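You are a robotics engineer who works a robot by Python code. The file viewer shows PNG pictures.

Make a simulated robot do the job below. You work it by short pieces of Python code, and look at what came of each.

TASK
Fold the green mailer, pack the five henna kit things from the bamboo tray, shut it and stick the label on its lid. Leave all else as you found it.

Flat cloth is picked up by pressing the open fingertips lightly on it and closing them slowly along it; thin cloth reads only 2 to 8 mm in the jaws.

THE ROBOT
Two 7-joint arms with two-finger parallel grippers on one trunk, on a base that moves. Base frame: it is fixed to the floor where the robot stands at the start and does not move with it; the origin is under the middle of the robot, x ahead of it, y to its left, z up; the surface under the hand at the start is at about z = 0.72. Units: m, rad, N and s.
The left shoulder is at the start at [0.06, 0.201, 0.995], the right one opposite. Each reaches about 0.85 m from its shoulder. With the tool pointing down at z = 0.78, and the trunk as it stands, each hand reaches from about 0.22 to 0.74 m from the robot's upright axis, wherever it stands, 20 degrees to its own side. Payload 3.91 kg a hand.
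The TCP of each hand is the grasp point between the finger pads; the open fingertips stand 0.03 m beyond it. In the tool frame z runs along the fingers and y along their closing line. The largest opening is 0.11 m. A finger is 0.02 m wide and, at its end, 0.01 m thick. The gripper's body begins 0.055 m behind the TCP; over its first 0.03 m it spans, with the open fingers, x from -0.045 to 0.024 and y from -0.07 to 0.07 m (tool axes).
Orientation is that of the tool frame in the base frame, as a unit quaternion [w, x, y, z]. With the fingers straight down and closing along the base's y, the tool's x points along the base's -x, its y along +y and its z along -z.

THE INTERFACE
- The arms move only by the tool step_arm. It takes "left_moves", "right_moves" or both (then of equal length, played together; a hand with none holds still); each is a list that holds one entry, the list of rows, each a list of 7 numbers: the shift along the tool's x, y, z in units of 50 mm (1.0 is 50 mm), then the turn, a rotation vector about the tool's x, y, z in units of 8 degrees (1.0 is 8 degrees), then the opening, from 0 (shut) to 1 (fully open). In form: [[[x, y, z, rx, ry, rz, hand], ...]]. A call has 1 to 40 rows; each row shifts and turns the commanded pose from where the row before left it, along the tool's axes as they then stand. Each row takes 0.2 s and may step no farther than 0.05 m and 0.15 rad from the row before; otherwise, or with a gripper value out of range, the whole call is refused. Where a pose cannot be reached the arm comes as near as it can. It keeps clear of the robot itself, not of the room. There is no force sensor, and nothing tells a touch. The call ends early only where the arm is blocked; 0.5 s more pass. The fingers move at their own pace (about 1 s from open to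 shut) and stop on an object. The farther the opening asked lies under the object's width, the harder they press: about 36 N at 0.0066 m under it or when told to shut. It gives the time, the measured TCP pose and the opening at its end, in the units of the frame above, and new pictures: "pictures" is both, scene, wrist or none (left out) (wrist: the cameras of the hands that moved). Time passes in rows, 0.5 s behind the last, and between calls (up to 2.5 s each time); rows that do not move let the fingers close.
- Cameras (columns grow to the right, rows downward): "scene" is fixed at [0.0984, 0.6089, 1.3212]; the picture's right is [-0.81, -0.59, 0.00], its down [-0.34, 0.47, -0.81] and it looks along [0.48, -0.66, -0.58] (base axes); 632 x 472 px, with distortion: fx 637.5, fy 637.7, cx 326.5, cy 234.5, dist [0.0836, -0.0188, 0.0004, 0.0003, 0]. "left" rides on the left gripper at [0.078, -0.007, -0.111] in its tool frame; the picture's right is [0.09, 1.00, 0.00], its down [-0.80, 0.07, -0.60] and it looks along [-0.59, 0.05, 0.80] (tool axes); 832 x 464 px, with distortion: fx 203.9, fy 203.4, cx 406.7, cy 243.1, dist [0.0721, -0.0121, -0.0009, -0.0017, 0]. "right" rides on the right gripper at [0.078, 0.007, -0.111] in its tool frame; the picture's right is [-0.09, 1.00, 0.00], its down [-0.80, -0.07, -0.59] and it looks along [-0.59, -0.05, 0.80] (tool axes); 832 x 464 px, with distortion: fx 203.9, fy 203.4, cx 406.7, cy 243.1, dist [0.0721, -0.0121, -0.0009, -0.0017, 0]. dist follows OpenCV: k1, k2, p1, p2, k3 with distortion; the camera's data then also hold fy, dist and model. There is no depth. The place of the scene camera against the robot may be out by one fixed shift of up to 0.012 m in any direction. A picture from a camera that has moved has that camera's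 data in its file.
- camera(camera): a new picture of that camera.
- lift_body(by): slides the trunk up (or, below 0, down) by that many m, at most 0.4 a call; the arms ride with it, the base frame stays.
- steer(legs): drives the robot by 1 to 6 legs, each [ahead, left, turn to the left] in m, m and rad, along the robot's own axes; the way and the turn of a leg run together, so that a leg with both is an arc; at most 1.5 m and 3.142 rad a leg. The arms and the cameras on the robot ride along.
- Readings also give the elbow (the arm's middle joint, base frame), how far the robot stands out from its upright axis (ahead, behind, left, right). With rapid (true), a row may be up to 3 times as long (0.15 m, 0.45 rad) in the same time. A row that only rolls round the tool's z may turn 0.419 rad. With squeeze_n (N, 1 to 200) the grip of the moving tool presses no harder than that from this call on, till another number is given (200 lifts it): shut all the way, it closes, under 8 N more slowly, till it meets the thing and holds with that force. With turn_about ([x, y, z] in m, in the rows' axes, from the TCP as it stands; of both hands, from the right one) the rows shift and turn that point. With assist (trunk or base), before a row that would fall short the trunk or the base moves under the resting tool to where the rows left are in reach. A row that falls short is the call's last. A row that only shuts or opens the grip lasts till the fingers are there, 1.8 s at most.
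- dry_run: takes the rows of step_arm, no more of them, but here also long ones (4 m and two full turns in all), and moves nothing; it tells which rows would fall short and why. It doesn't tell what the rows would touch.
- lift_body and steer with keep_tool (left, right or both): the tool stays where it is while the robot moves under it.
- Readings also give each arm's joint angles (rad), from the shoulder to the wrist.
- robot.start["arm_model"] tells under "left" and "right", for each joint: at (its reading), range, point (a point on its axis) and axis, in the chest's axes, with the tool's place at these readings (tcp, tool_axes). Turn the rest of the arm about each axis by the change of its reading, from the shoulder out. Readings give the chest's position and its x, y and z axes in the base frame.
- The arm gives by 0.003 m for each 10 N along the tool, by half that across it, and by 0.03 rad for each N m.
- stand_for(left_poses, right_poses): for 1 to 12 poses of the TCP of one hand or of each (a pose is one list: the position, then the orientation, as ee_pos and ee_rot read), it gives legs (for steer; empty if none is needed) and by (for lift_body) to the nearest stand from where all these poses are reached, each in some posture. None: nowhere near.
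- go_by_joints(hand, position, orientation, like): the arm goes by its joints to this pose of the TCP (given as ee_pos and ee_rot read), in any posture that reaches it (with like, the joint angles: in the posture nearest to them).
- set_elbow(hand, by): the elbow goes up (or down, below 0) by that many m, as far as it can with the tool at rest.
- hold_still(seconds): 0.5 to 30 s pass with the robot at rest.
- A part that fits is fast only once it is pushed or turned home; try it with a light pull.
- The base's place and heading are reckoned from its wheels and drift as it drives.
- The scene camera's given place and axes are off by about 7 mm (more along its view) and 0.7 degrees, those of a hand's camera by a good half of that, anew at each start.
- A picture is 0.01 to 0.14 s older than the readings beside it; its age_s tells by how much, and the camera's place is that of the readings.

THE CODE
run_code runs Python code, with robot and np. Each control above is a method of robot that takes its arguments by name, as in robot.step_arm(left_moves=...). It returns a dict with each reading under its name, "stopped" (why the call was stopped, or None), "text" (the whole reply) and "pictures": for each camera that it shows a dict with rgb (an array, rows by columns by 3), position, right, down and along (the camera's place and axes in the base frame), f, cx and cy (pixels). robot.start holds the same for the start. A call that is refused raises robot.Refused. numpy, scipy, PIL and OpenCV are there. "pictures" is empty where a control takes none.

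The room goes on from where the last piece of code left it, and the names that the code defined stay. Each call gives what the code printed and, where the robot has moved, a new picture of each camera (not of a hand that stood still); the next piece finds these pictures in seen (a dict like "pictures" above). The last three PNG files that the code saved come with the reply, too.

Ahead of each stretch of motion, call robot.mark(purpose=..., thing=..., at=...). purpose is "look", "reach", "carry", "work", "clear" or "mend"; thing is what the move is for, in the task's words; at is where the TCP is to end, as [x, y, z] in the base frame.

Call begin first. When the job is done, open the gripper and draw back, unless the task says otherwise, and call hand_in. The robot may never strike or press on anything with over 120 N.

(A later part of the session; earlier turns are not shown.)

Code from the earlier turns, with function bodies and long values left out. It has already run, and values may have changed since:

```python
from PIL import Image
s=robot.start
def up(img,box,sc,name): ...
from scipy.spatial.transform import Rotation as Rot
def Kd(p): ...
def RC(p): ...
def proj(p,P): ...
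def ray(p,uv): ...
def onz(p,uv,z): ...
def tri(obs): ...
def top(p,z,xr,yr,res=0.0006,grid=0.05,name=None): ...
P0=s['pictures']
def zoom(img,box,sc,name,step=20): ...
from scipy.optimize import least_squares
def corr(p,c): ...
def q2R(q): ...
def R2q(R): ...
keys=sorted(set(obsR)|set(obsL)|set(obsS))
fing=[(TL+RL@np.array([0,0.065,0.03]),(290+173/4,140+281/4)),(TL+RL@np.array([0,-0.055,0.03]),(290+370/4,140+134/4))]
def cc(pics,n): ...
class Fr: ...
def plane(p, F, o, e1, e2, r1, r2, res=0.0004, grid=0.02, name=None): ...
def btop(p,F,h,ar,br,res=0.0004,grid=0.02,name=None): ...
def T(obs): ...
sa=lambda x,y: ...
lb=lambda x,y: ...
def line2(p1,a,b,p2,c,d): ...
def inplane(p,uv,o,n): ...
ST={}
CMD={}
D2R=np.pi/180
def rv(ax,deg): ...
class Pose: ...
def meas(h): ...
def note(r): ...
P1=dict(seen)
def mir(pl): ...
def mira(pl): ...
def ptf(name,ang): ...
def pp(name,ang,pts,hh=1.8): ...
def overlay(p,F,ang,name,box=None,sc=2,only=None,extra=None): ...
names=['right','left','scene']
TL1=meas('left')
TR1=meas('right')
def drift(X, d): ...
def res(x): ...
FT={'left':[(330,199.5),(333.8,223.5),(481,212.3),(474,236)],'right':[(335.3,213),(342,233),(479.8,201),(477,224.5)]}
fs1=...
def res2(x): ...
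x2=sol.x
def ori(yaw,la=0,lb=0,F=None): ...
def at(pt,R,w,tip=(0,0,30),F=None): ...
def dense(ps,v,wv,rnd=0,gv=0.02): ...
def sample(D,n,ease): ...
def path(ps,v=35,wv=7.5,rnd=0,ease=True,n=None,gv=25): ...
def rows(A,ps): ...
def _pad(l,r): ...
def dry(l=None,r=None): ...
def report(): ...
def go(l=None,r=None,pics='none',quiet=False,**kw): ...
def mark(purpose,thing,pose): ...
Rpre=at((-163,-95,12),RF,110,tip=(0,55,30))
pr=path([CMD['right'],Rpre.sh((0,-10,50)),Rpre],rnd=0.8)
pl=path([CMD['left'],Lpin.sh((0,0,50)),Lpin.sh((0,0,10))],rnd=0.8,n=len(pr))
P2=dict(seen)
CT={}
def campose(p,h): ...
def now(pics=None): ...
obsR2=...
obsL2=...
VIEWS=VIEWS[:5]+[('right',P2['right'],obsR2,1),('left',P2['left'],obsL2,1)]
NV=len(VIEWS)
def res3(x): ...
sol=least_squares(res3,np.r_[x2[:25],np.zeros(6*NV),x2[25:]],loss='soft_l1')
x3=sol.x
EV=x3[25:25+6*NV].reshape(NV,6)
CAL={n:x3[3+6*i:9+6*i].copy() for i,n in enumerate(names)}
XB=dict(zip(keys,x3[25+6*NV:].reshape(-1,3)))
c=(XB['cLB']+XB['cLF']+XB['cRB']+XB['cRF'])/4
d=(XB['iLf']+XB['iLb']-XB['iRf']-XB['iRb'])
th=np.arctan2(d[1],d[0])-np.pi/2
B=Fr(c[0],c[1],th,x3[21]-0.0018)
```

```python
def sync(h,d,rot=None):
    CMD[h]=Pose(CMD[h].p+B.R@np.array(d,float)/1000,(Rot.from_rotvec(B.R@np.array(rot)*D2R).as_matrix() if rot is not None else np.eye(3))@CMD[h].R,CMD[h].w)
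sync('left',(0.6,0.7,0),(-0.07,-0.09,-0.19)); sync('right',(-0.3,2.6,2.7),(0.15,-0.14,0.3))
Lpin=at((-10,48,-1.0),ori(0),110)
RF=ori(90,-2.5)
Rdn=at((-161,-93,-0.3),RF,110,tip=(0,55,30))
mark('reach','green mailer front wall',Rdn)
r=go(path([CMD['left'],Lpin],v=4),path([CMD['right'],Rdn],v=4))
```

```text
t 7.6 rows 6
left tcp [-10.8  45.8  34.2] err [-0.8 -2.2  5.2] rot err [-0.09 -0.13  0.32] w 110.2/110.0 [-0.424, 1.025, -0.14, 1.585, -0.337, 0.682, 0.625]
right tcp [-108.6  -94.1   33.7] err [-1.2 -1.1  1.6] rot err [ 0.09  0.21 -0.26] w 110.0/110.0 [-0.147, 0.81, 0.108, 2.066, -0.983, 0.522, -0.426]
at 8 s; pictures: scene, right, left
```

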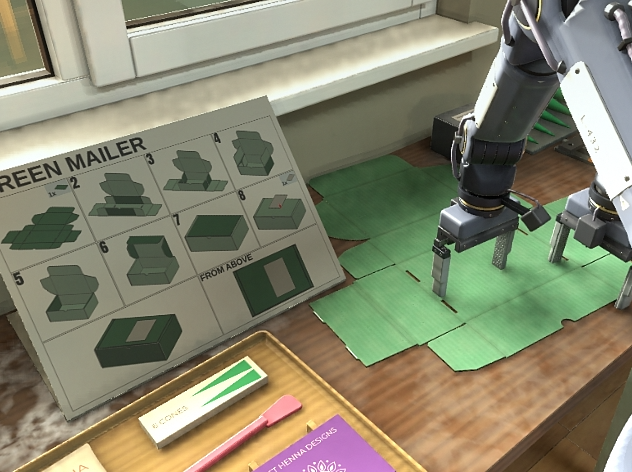

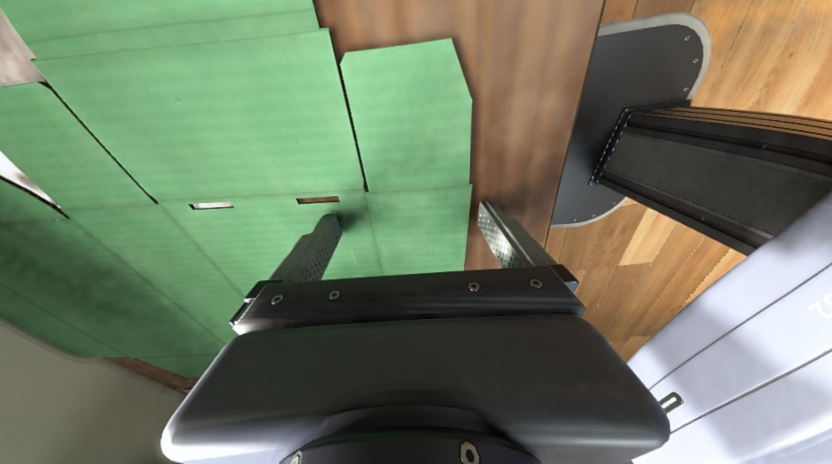

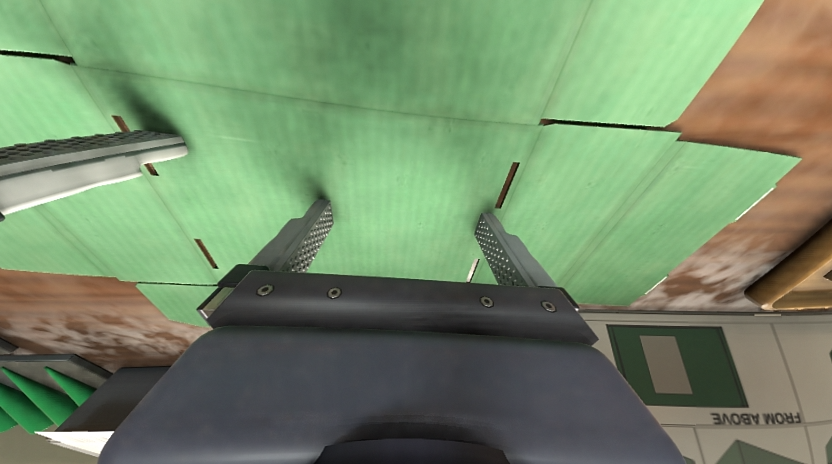

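```python
now()
def tipof(h,t,pose=None): return np.round(B.l((pose or meas(h)).pt(np.array(t)/1000))*1000,1)
print(tipof('right',(0,55,30)),tipof('right',(0,-55,30)),tipof('left',(0,55,30)),tipof('left',(0,-55,30)))
zoom(seen['right']['rgb'],(280,140,560,280),5,'a.png')
zoom(seen['left']['rgb'],(0,60,560,280),3,'b.png')
```

```text
left settled tcp [-9.7 47.2 32.4] err [ 0.3 -0.8  3.4] [-0.03  0.03  0.14]
right settled tcp [-108.3  -93.1   34.7] err [-1.  -0.1  2.7] [ 0.06  0.36 -0.07]
[-162.3  -93.8    1.5] [-52.4 -94.3   5.9] [-11.1 100.8   4.1] [-10.5  -9.2   4.2]
at 8 s; pictures: a.png, b.png
```

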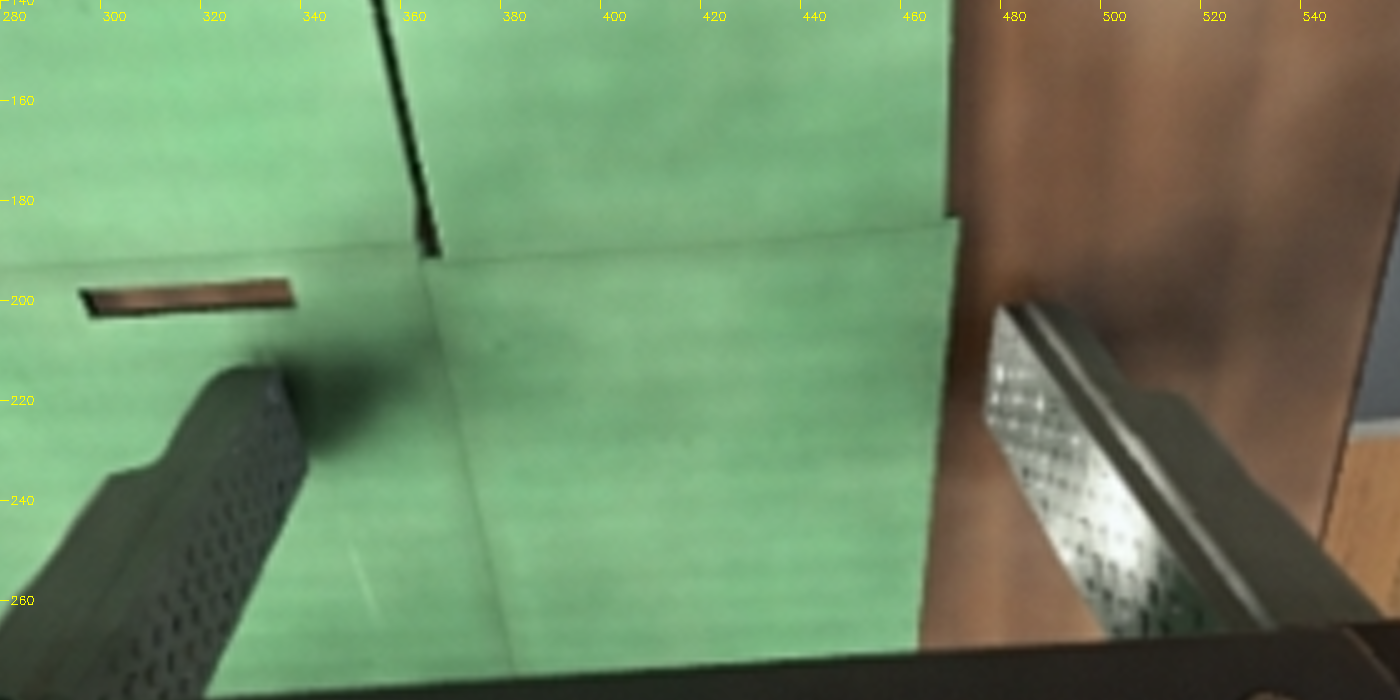

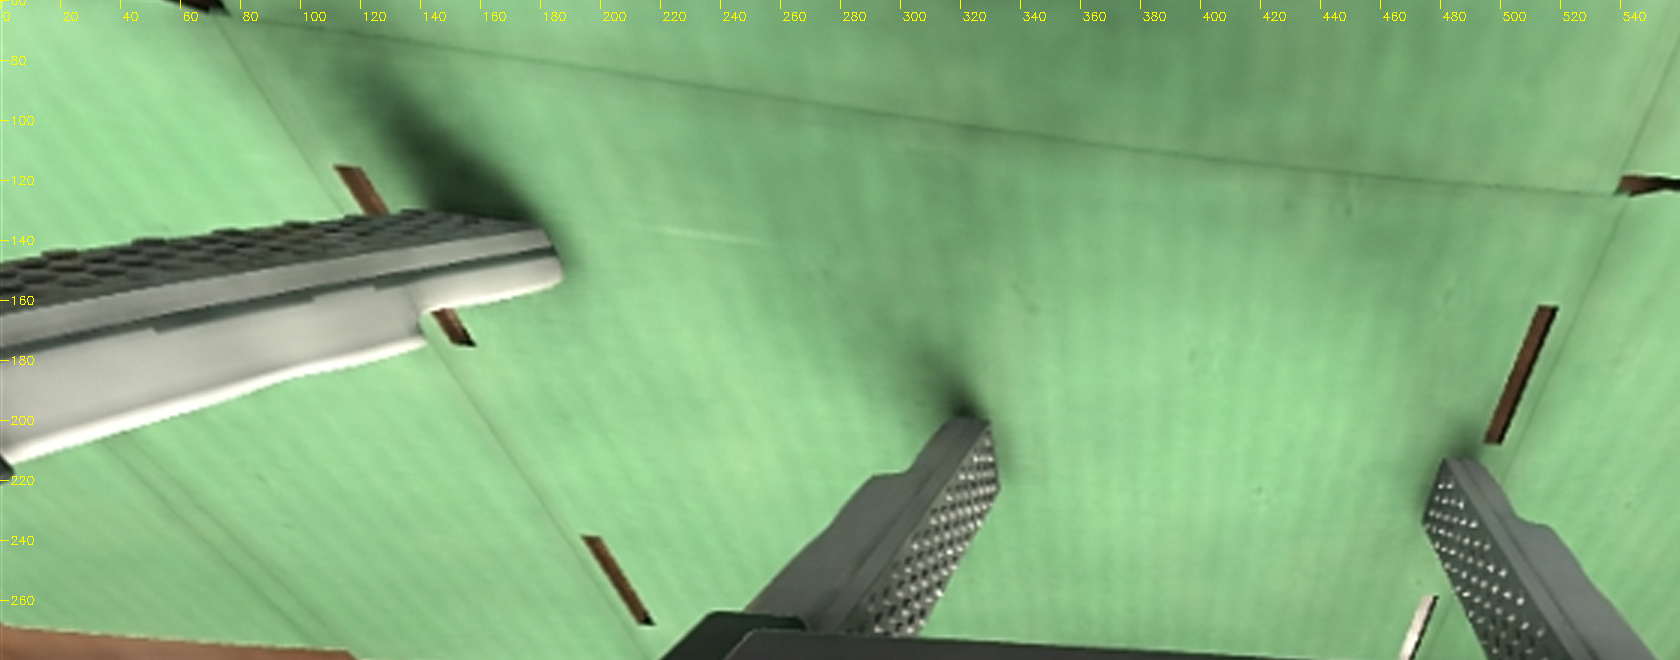

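```python
TZ=1.5
def fw(phi,r,psi,w=110,b=-93):
    return at((-78-r*np.cos(phi*D2R),b,TZ-0.8+r*np.sin(phi*D2R)),ori(90,-psi),w,tip=(0,w/2,30))
pr=[fw(0,80,2.5),fw(0,77,2.5),fw(0,75,2.5),fw(0,75,2.5)]+[fw(*q) for q in [(1.5,74.8,3),(3.5,74.6,4.5),(6,74.4,6.5),(9,74.2,9),(13,74,12.5),(17,73.8,16),(22,73.5,20),(27,73.2,24),(33,72.5,28),(39,70.5,30),(45,67.5,30),(51,64,29),(55,62,28)]]
dry(None,pr)
mark('work','green mailer front wall',pr[-1])
r=go(None,pr,pics='none')
```

```text
dry(17 rows): every row is in reach
t 11.3 rows 17
left tcp [-10.5  45.8  34.2] err [-0.5 -2.2  5.2] rot err [ 0.   -0.    0.32] w 110.1/110.0 [-0.426, 1.025, -0.14, 1.585, -0.337, 0.682, 0.625]
right tcp [-80.4 -94.6 103.8] err [-1.3 -1.6 -0. ] rot err [ 0.06  0.06 -0.12] w 110.1/110.0 [-0.586, 0.628, -0.279, 2.269, -1.854, 0.328, 0.546]
at 11 s; pictures: scene, right
```

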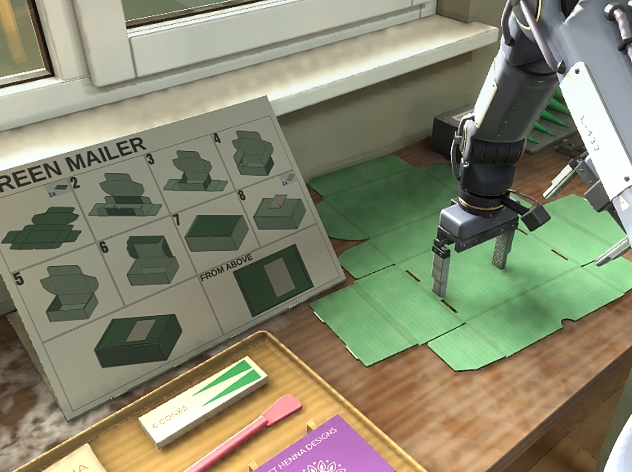

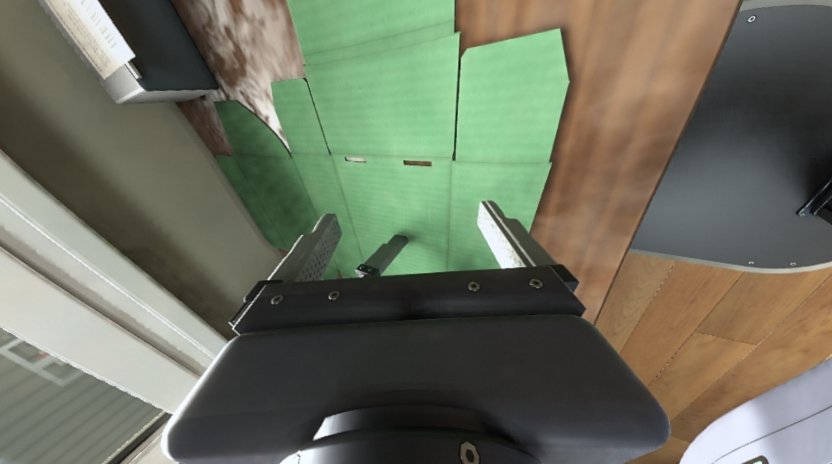

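```python
P4=dict(seen)
P4['left']=robot.camera(camera='left')['pictures']['left']
def flick(A,C,box,sc,name):
    a=zoom(A['rgb'],box,sc,None).astype(float).mean(2); c=zoom(C['rgb'],box,sc,None).astype(float).mean(2)
    Image.fromarray(np.clip(np.stack([a,c,c],-1),0,255).astype(np.uint8)).save(name)
flick(P1['scene'],P4['scene'],(290,140,632,390),4,'a.png')
overlay(cc(P4,'right'),B,{},'b.png',(190,0,620,280),3.5)
overlay(cc(P4,'left'),B,{},'c.png',(0,0,832,320),2)
```

```text
at 11 s; pictures: a.png, b.png, c.png
```

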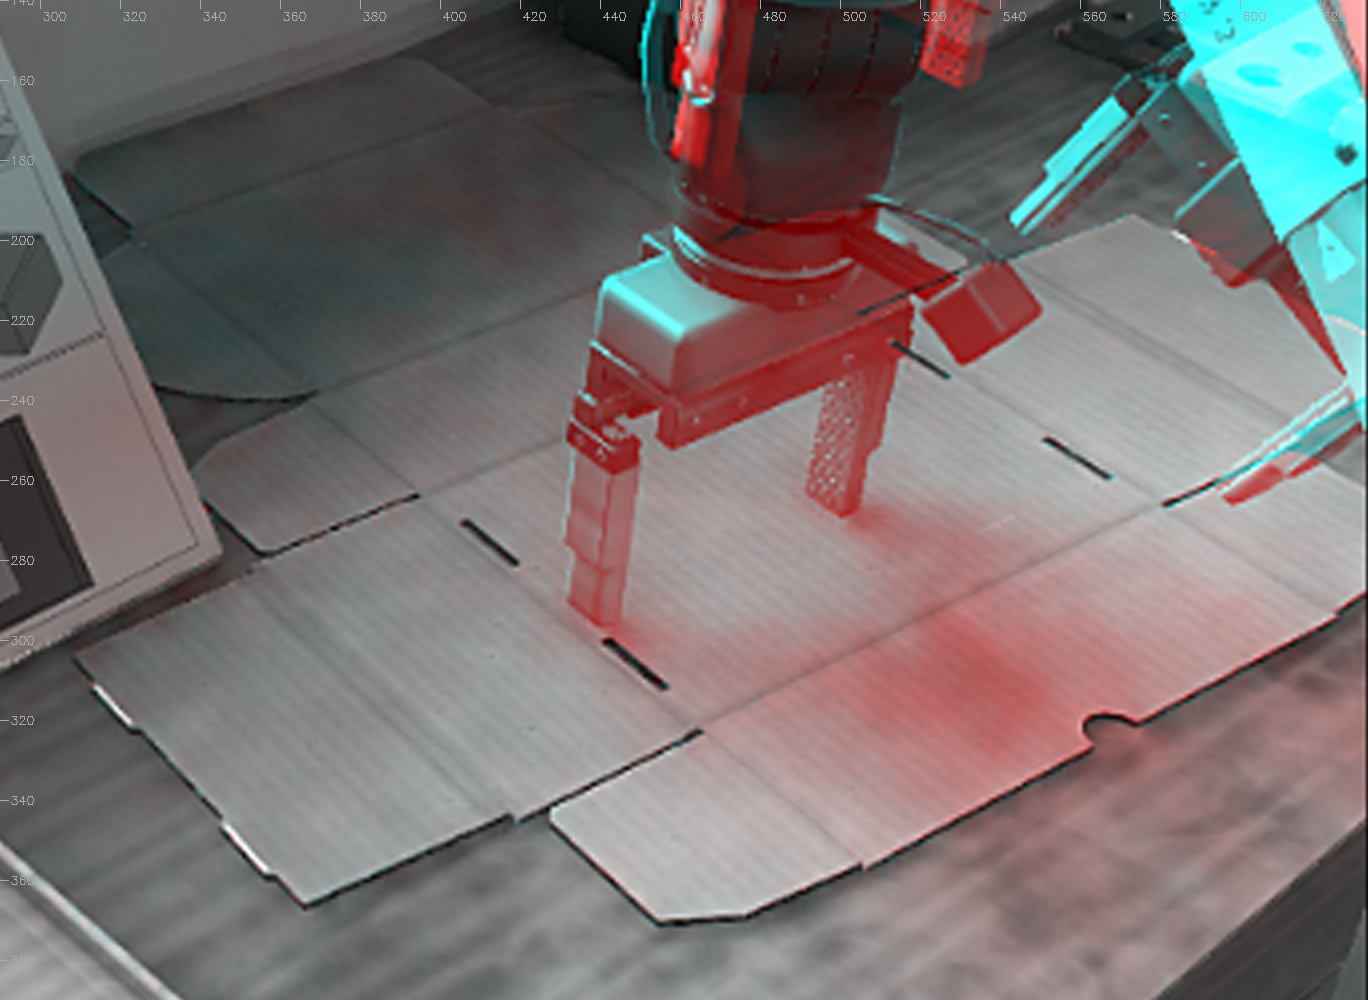

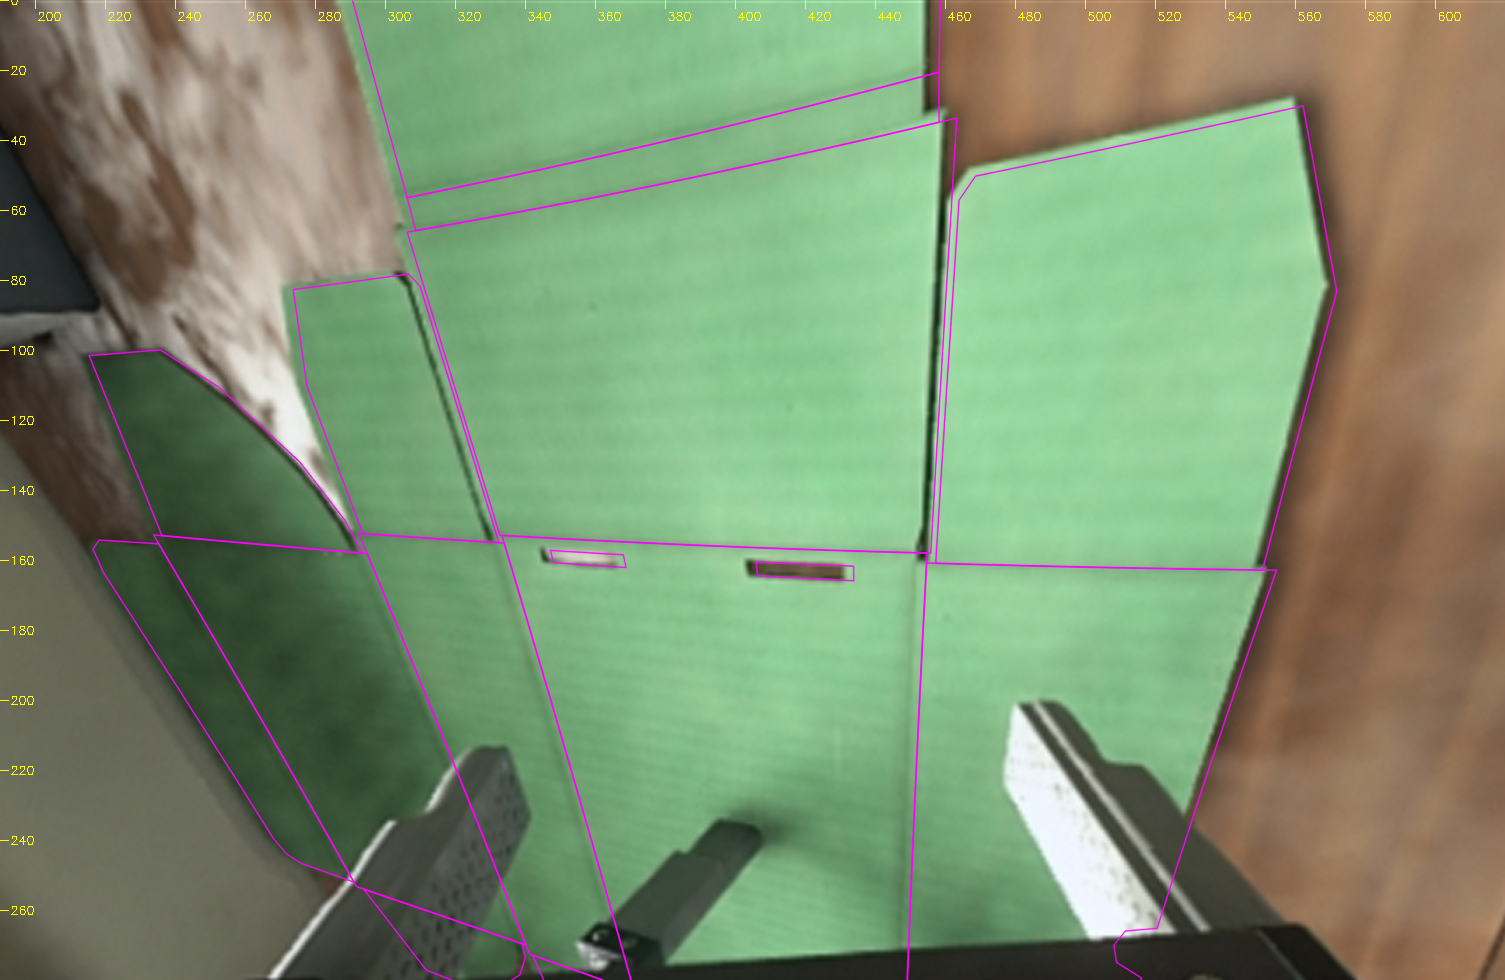

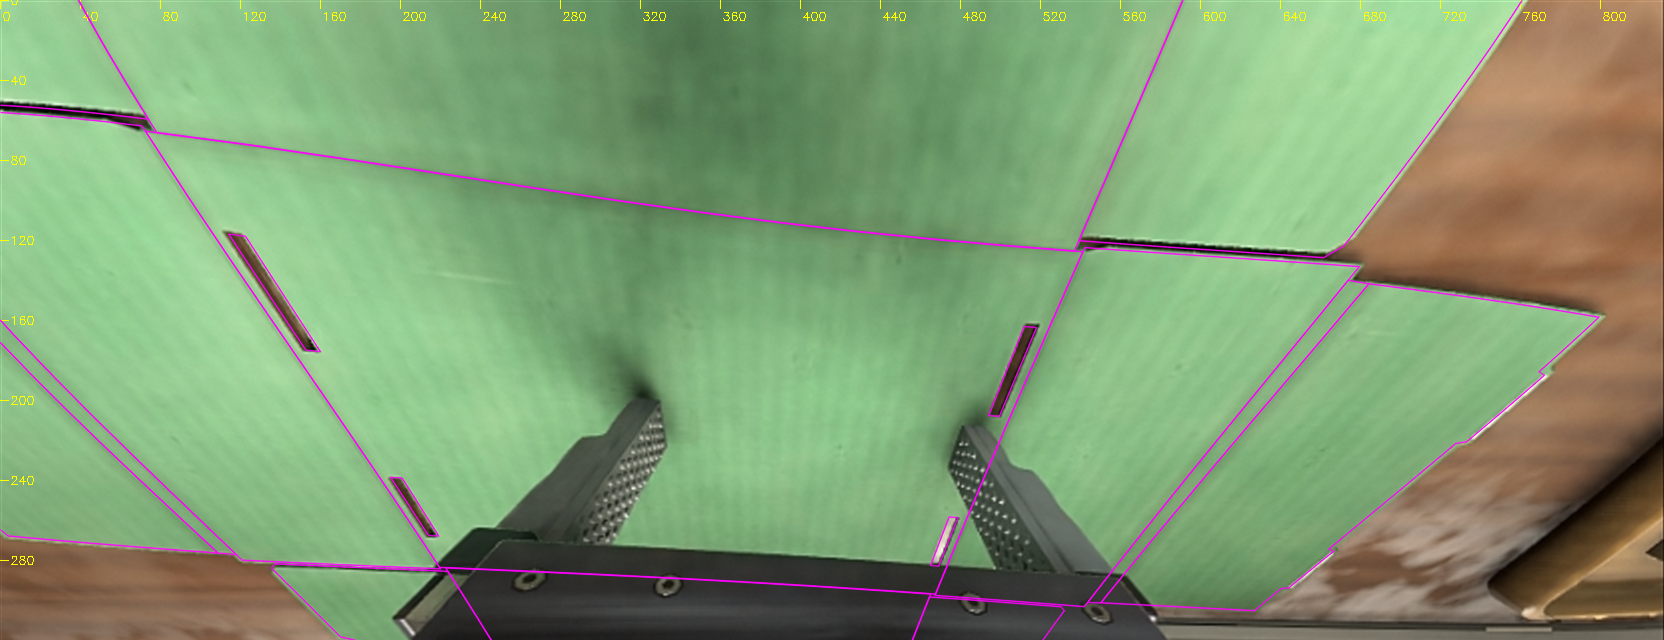

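```python
sync('right',(-1.2,-0.9,0))
pr=path([CMD['right'],fw(15,86,8),fw(3,83,2.5)],v=25,rnd=0.5)+[fw(0,83,2.5).sh((0,0,-1.2)),fw(0,83,2.5).sh((0,0,-1.2)),fw(0,80,2.5).sh((0,0,-1)),fw(0,77,2.5).sh((0,0,-1)),fw(0,74.5,2.5).sh((0,0,-1)),fw(0,73,2.5).sh((0,0,-1))]
mark('mend','green mailer front wall',pr[-1])
r=go(None,pr)
```

```text
t 13.8 rows 12
left tcp [-10.5  45.8  34.2] err [-0.5 -2.2  5.2] rot err [ 0.02 -0.11  0.32] w 110.1/110.0 [-0.426, 1.025, -0.14, 1.585, -0.339, 0.682, 0.625]
right tcp [-100.9  -93.5   32.6] err [-3.5 -0.5  0.5] rot err [ 0.    0.69 -0.26] w 110.1/110.0 [-0.19, 0.819, 0.054, 2.032, -0.888, 0.51, -0.508]
at 14 s; pictures: scene, right
```

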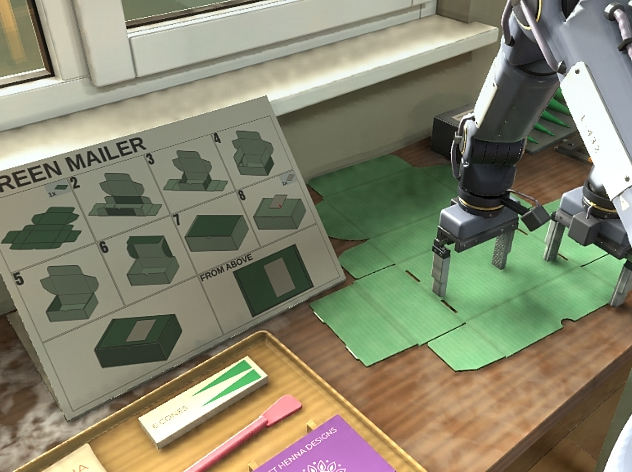

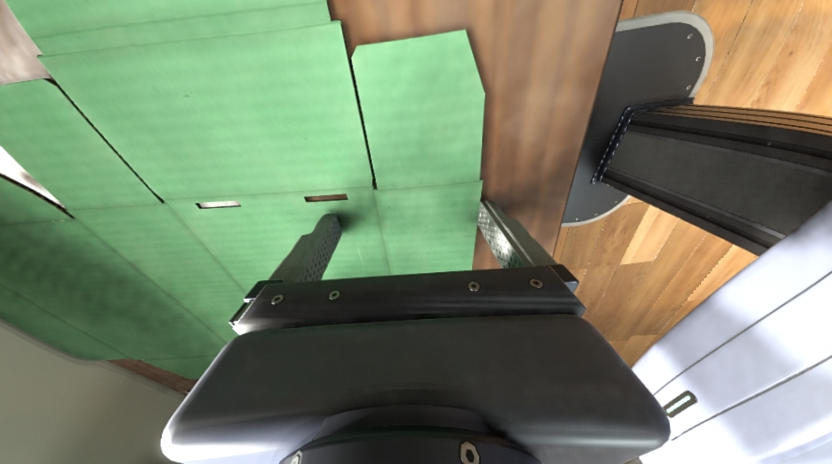

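```python
now(); P5=dict(seen); P5['left']=robot.camera(camera='left')['pictures']['left']
print(tipof('right',(0,55,30)),tipof('right',(0,-55,30)))
zoom(P5['right']['rgb'],(300,150,540,280),6,'a.png')
flick(P4['left'],P5['left'],(0,0,832,320),2,'b.png')
flick(P1['scene'],P5['scene'],(290,140,632,390),4,'c.png')
```

```text
left settled tcp [-9.4 47.3 32.4] err [ 0.6 -0.7  3.4] [-0.03 -0.05  0.17]
right settled tcp [-100.   -92.5   33.9] err [-2.7  0.5  1.9] [-0.11  0.63 -0.38]
[-154.9  -93.2    0.8] [-45.  -93.7   4.3]
at 14 s; pictures: a.png, b.png, c.png
```

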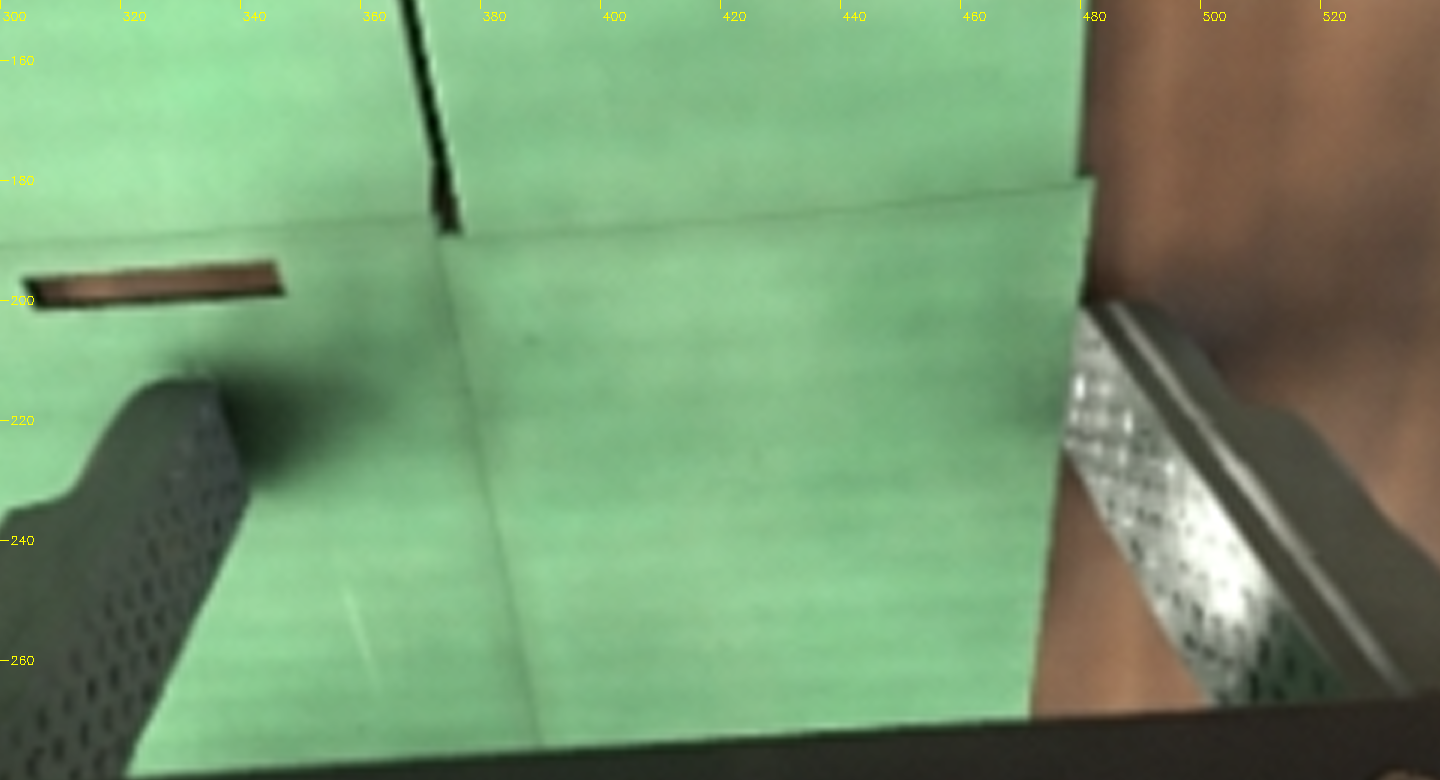

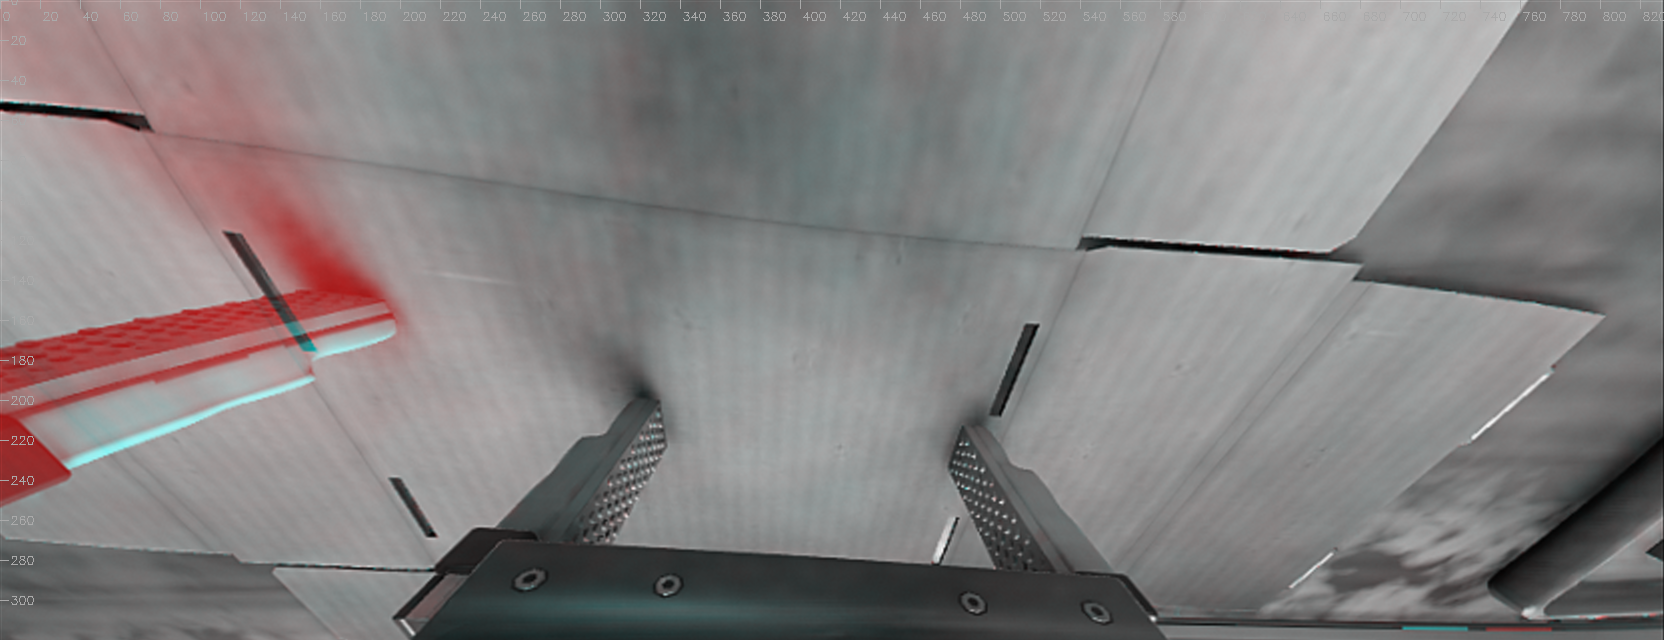

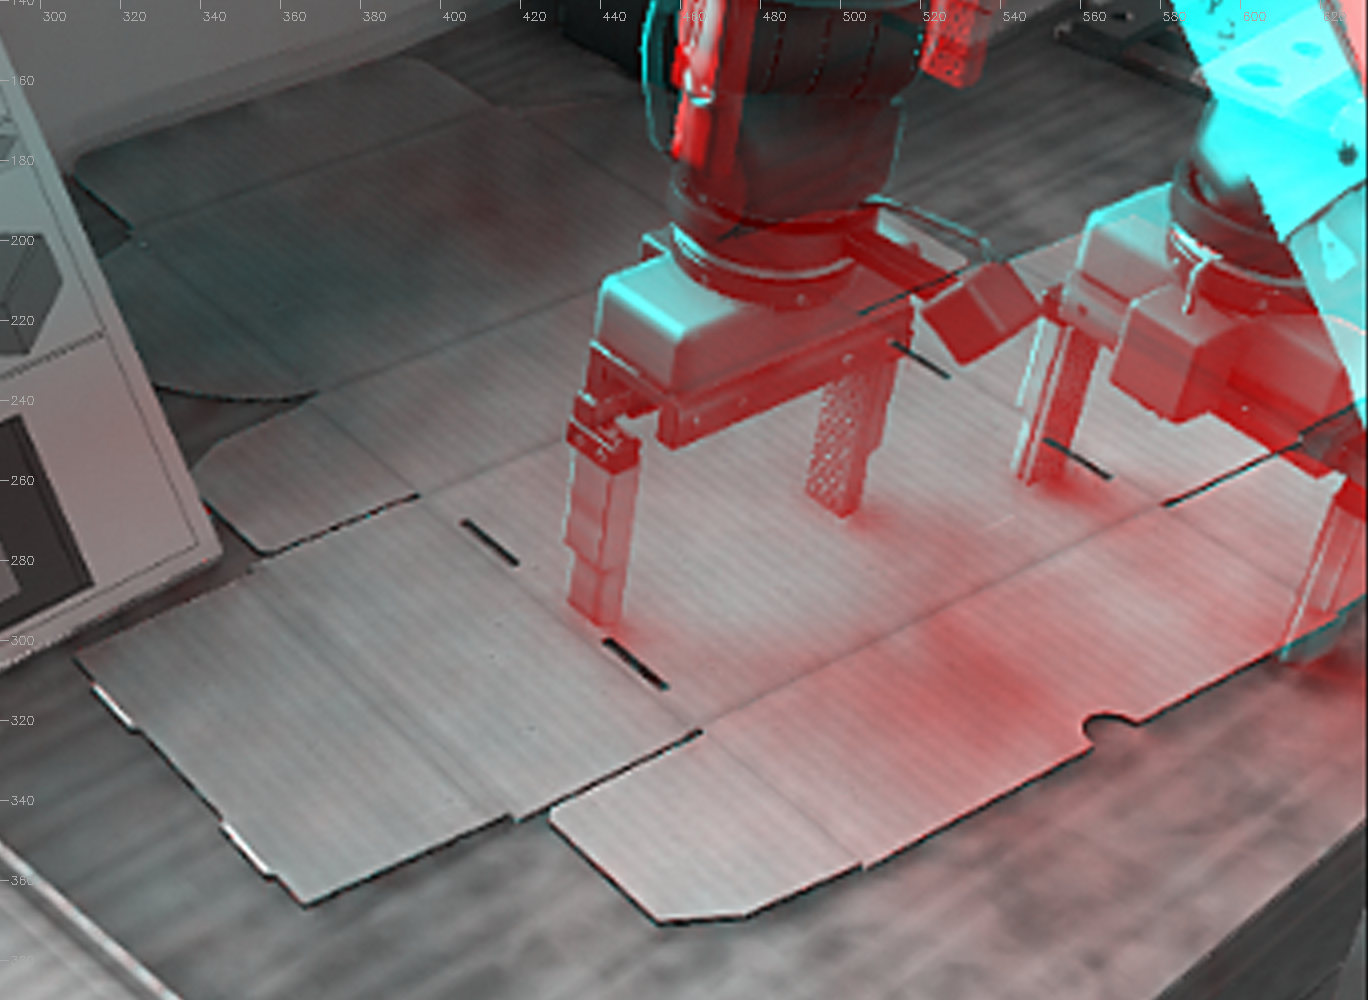

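```python
pr=[fw(*q) for q in [(0,72.5,2.5),(1,72.2,2.5),(2.2,72,3),(3.8,72,4),(6,72,5.5),(9,72,8),(12,72,11)]]
mark('work','green mailer front wall',pr[-1])
r=go(None,pr)
```

```text
t 15.7 rows 7
left tcp [-9.5 46.9 33.2] err [ 0.5 -1.1  4.2] rot err [ 0.04 -0.23  0.43] w 110.2/110.0 [-0.426, 1.025, -0.141, 1.585, -0.339, 0.681, 0.627]
right tcp [-100.6  -93.2   54.1] err [-0.4 -0.2 -1.6] rot err [ 0.01 -0.04 -0.09] w 110.1/110.0 [-0.379, 0.737, -0.119, 2.147, -1.082, 0.349, -0.267]
at 16 s; pictures: scene, right
```

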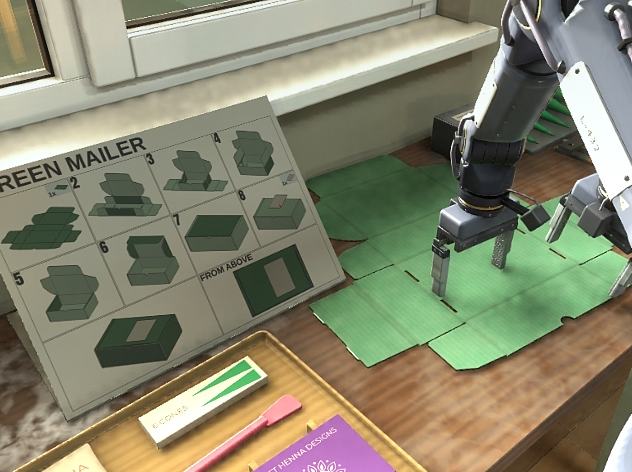

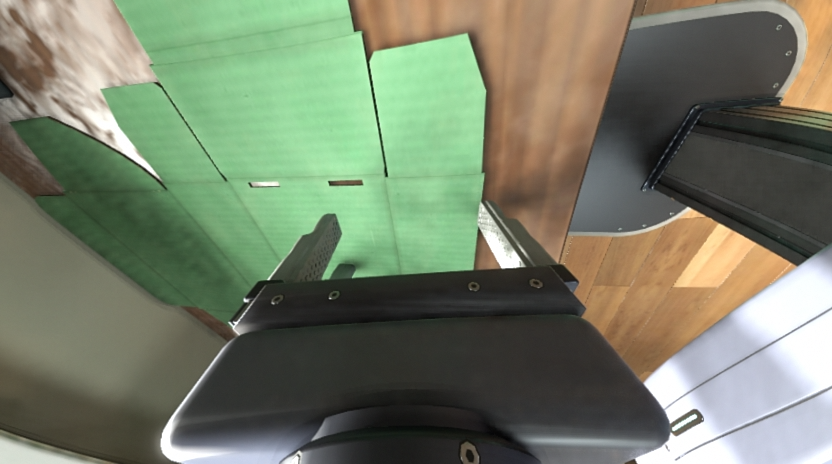

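```python
now(); P6=dict(seen); P6['left']=robot.camera(camera='left')['pictures']['left']
print(tipof('right',(0,55,30)),tipof('right',(0,-55,30)))
overlay(cc(P6,'right'),B,{},'a.png',(100,0,560,280),3.5)
flick(P5['left'],P6['left'],(0,0,832,320),2,'b.png')
flick(P1['scene'],P6['scene'],(290,140,632,390),4,'c.png')
```

```text
left settled tcp [-7.7 46.1 32.9] err [ 2.3 -1.9  3.9] [-0.07 -0.09  0.16]
right settled tcp [-100.6  -92.3   55.8] err [-0.4  0.7  0.1] [ 0.01  0.05 -0.13]
[-148.8  -93.1   14.1] [-40.9 -93.3  35.1]
at 16 s; pictures: a.png, b.png, c.png
```

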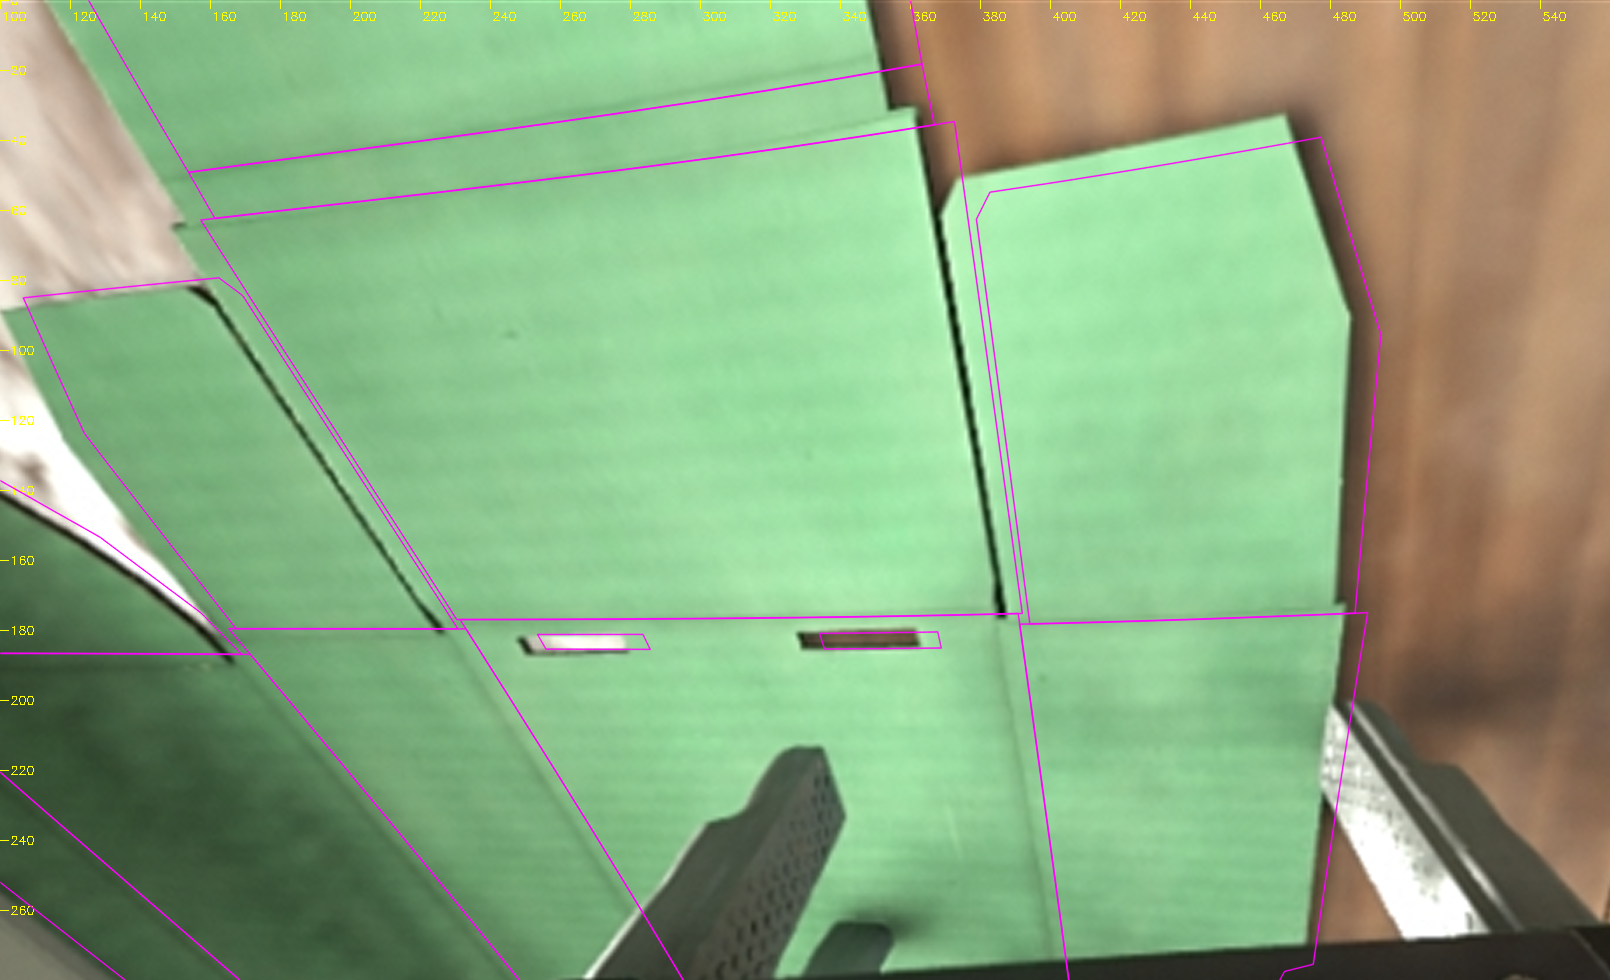

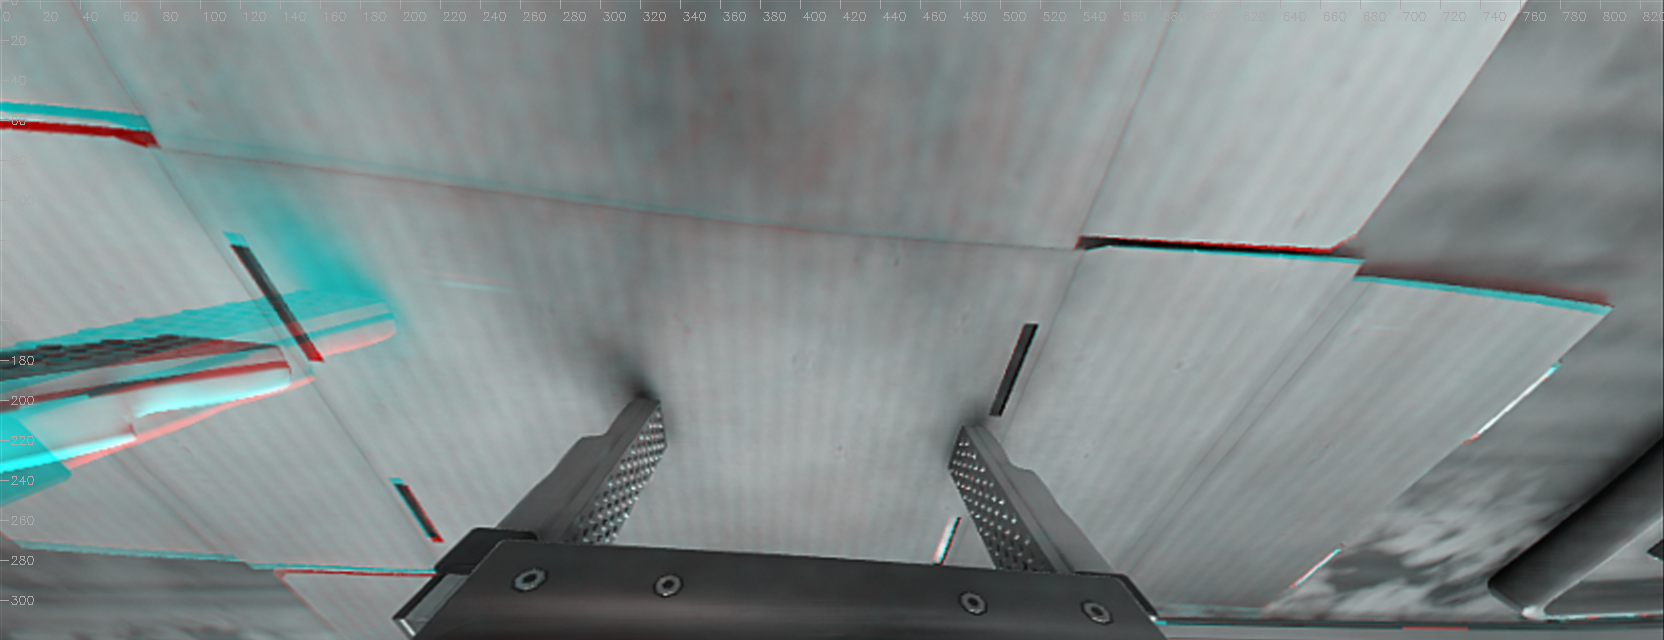

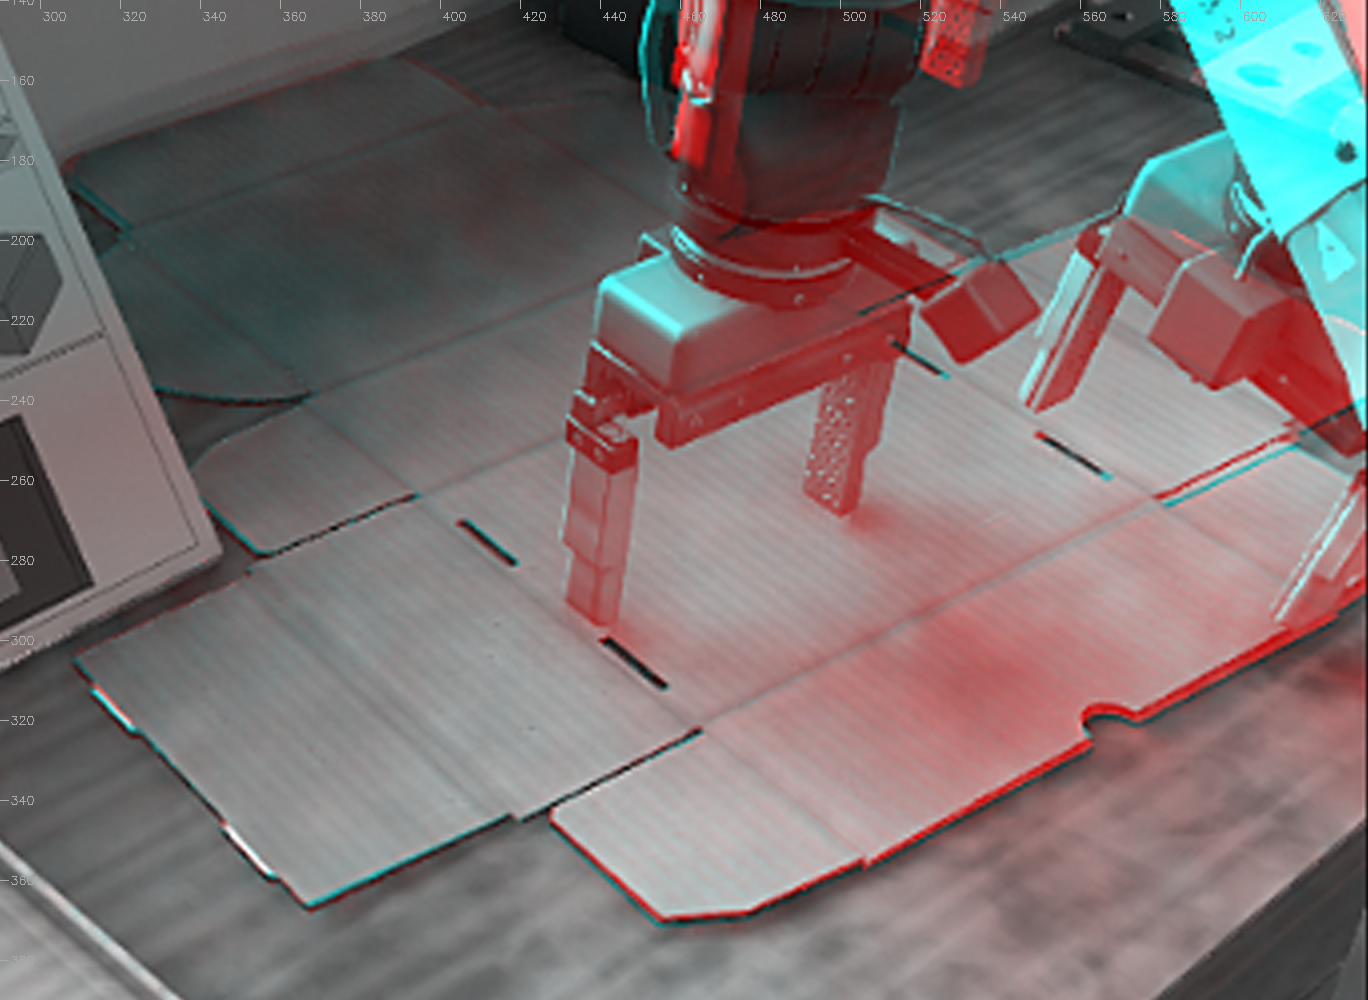

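```python
FEAT={k:('base',tuple(B.l(XB[k])[:2]*1000)) for k in ['cLB','cLF','cRB','cRF','sLBb','sLBf','sLFb','sLFf','sRBb','sRBf','sRFb','sRFf']}
p2r=corr(P2['right'],CAL['right']+EV[5])
for k,pn,uv in [('fwR','F',(1400,528)),('eRF1','eFR',(1399,290)),('eRF2','eFR',(1339,118)),('eRF3','eFR',(1047,156)),('oRf','oR',(1003,87)),('oRb','oR',(179,168))]:
    FEAT[k]=(pn,tuple(B.l(onz(p2r,[np.array(uv)/3],B.o[2]+0.0018)[0])[:2]*1000))
for k,pn in [('lR','K'),('lL','K'),('fwL','F'),('nL','F'),('nR','F'),('eLF1','eFL'),('eLF2','eFL'),('iLf','iL'),('iLb','iL'),('iRf','iR'),('iRb','iR'),('eRB2','eKR'),('eLB2','eKL')]:
    FEAT[k]=(pn,tuple(B.l(XB[k])[:2]*1000))
for k,v in FEAT.items(): print(k,v[0],np.round(v[1],1),end='; ')
def fit(obs,F,ang,free,move=True,sz=0.0):
    "obs: list of (camera, feature name or (panel,(a,b)), pixel)"
    def mk(x):
        F2=Fr(*(F.w([x[0]/1000,x[1]/1000,0])[:2]),F.th+x[2]*D2R,F.o[2]+x[3]/1000); a2=dict(ang); a2.update(dict(zip(free,x[4:]))); return F2,a2
    def rs(x):
        F2,a2=mk(x); r=[]
        for p,k,uv in obs:
            pn,ab=FEAT[k] if isinstance(k,str) else k
            r+=list(proj(p,F2.w(pp(pn,a2,ab)[0]/1000))-uv)
        return np.r_[r,x[:3]*(0.02 if move else 100),x[3]/(sz+1e-3),[(x[4+i]-ang.get(k,0))*0.005 for i,k in enumerate(free)]]
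    so=least_squares(rs,np.r_[0,0,0,0,[ang.get(k,0) for k in free]],loss='soft_l1')
    F2,a2=mk(so.x); print('shift',np.round(so.x[:4],2),{k:round(float(v),1) for k,v in a2.items()},'res',np.round(np.linalg.norm(so.fun[:2*len(obs)].reshape(-1,2),axis=1),1))
    return F2,a2
pR=cc(P6,'right'); f=lambda x,y:(100+x/3.5,y/3.5)
ob=[(pR,k,f(*v)) for k,v in dict(cRF=(1003,617),cRB=(443,632),sRFf=(919,637),sRFb=(799,641),sRBf=(627,645),sRBb=(523,646),lR=(233,662),oRf=(915,107),oRb=(172,225),fwR=(1345,604),eRF1=(1350,315),eRF2=(1285,114),eRF3=(958,178)).items()]
print(); F6,A6=fit(ob,B,{},['F','eFR'],sz=3)
zoom(P6['scene']['rgb'],(410,270,632,390),7,'a.png'); zoom(P4['scene']['rgb'],(410,270,632,390),7,'b.png')
```

```text
cLB base [ 79.7 118.6]; cLF base [-79.2 118.3]; cRB base [  79.1 -118.6]; cRF base [ -79.5 -118.3]; sLBb base [ 56.7 114.5]; sLBf base [ 25.  114.4]; sLFb base [-25.3 114.4]; sLFf base [-57.2 114.2]; sRBb base [  56.7 -114.6]; sRBf base [  25.  -114.6]; sRFb base [ -25.3 -114.5]; sRFf base [ -57.5 -114.5]; fwR F [-155.8 -118.4]; eRF1 eFR [-150.9 -166.1]; eRF2 eFR [-138.  -191.1]; eRF3 eFR [ -84.9 -191.1]; oRf oR [ -79.6 -199.9]; oRb oR [  78.6 -199.8]; lR K [ 157.4 -110.8]; lL K [158.1 110.3]; fwL F [-155.7  117.6]; nL F [-155.9   10.6]; nR F [-156.2  -12. ]; eLF1 eFL [-150.6  165.6]; eLF2 eFL [-137.4  191.2]; iLf iL [-71.7 282. ]; iLb iL [ 71.2 282. ]; iRf iR [ -72.  -281.7]; iRb iR [  71.5 -282. ]; eRB2 eKR [ 137.3 -191. ]; eLB2 eKL [138.1 189.8]; 
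shift [3.83 0.53 0.98 0.33] {'F': 2.0, 'eFR': -0.4} res [0.3 0.2 0.1 0.5 0.5 0.2 0.2 0.2 0.5 0.1 0.5 0.1 0.4]
at 16 s; pictures: a.png, b.png
```

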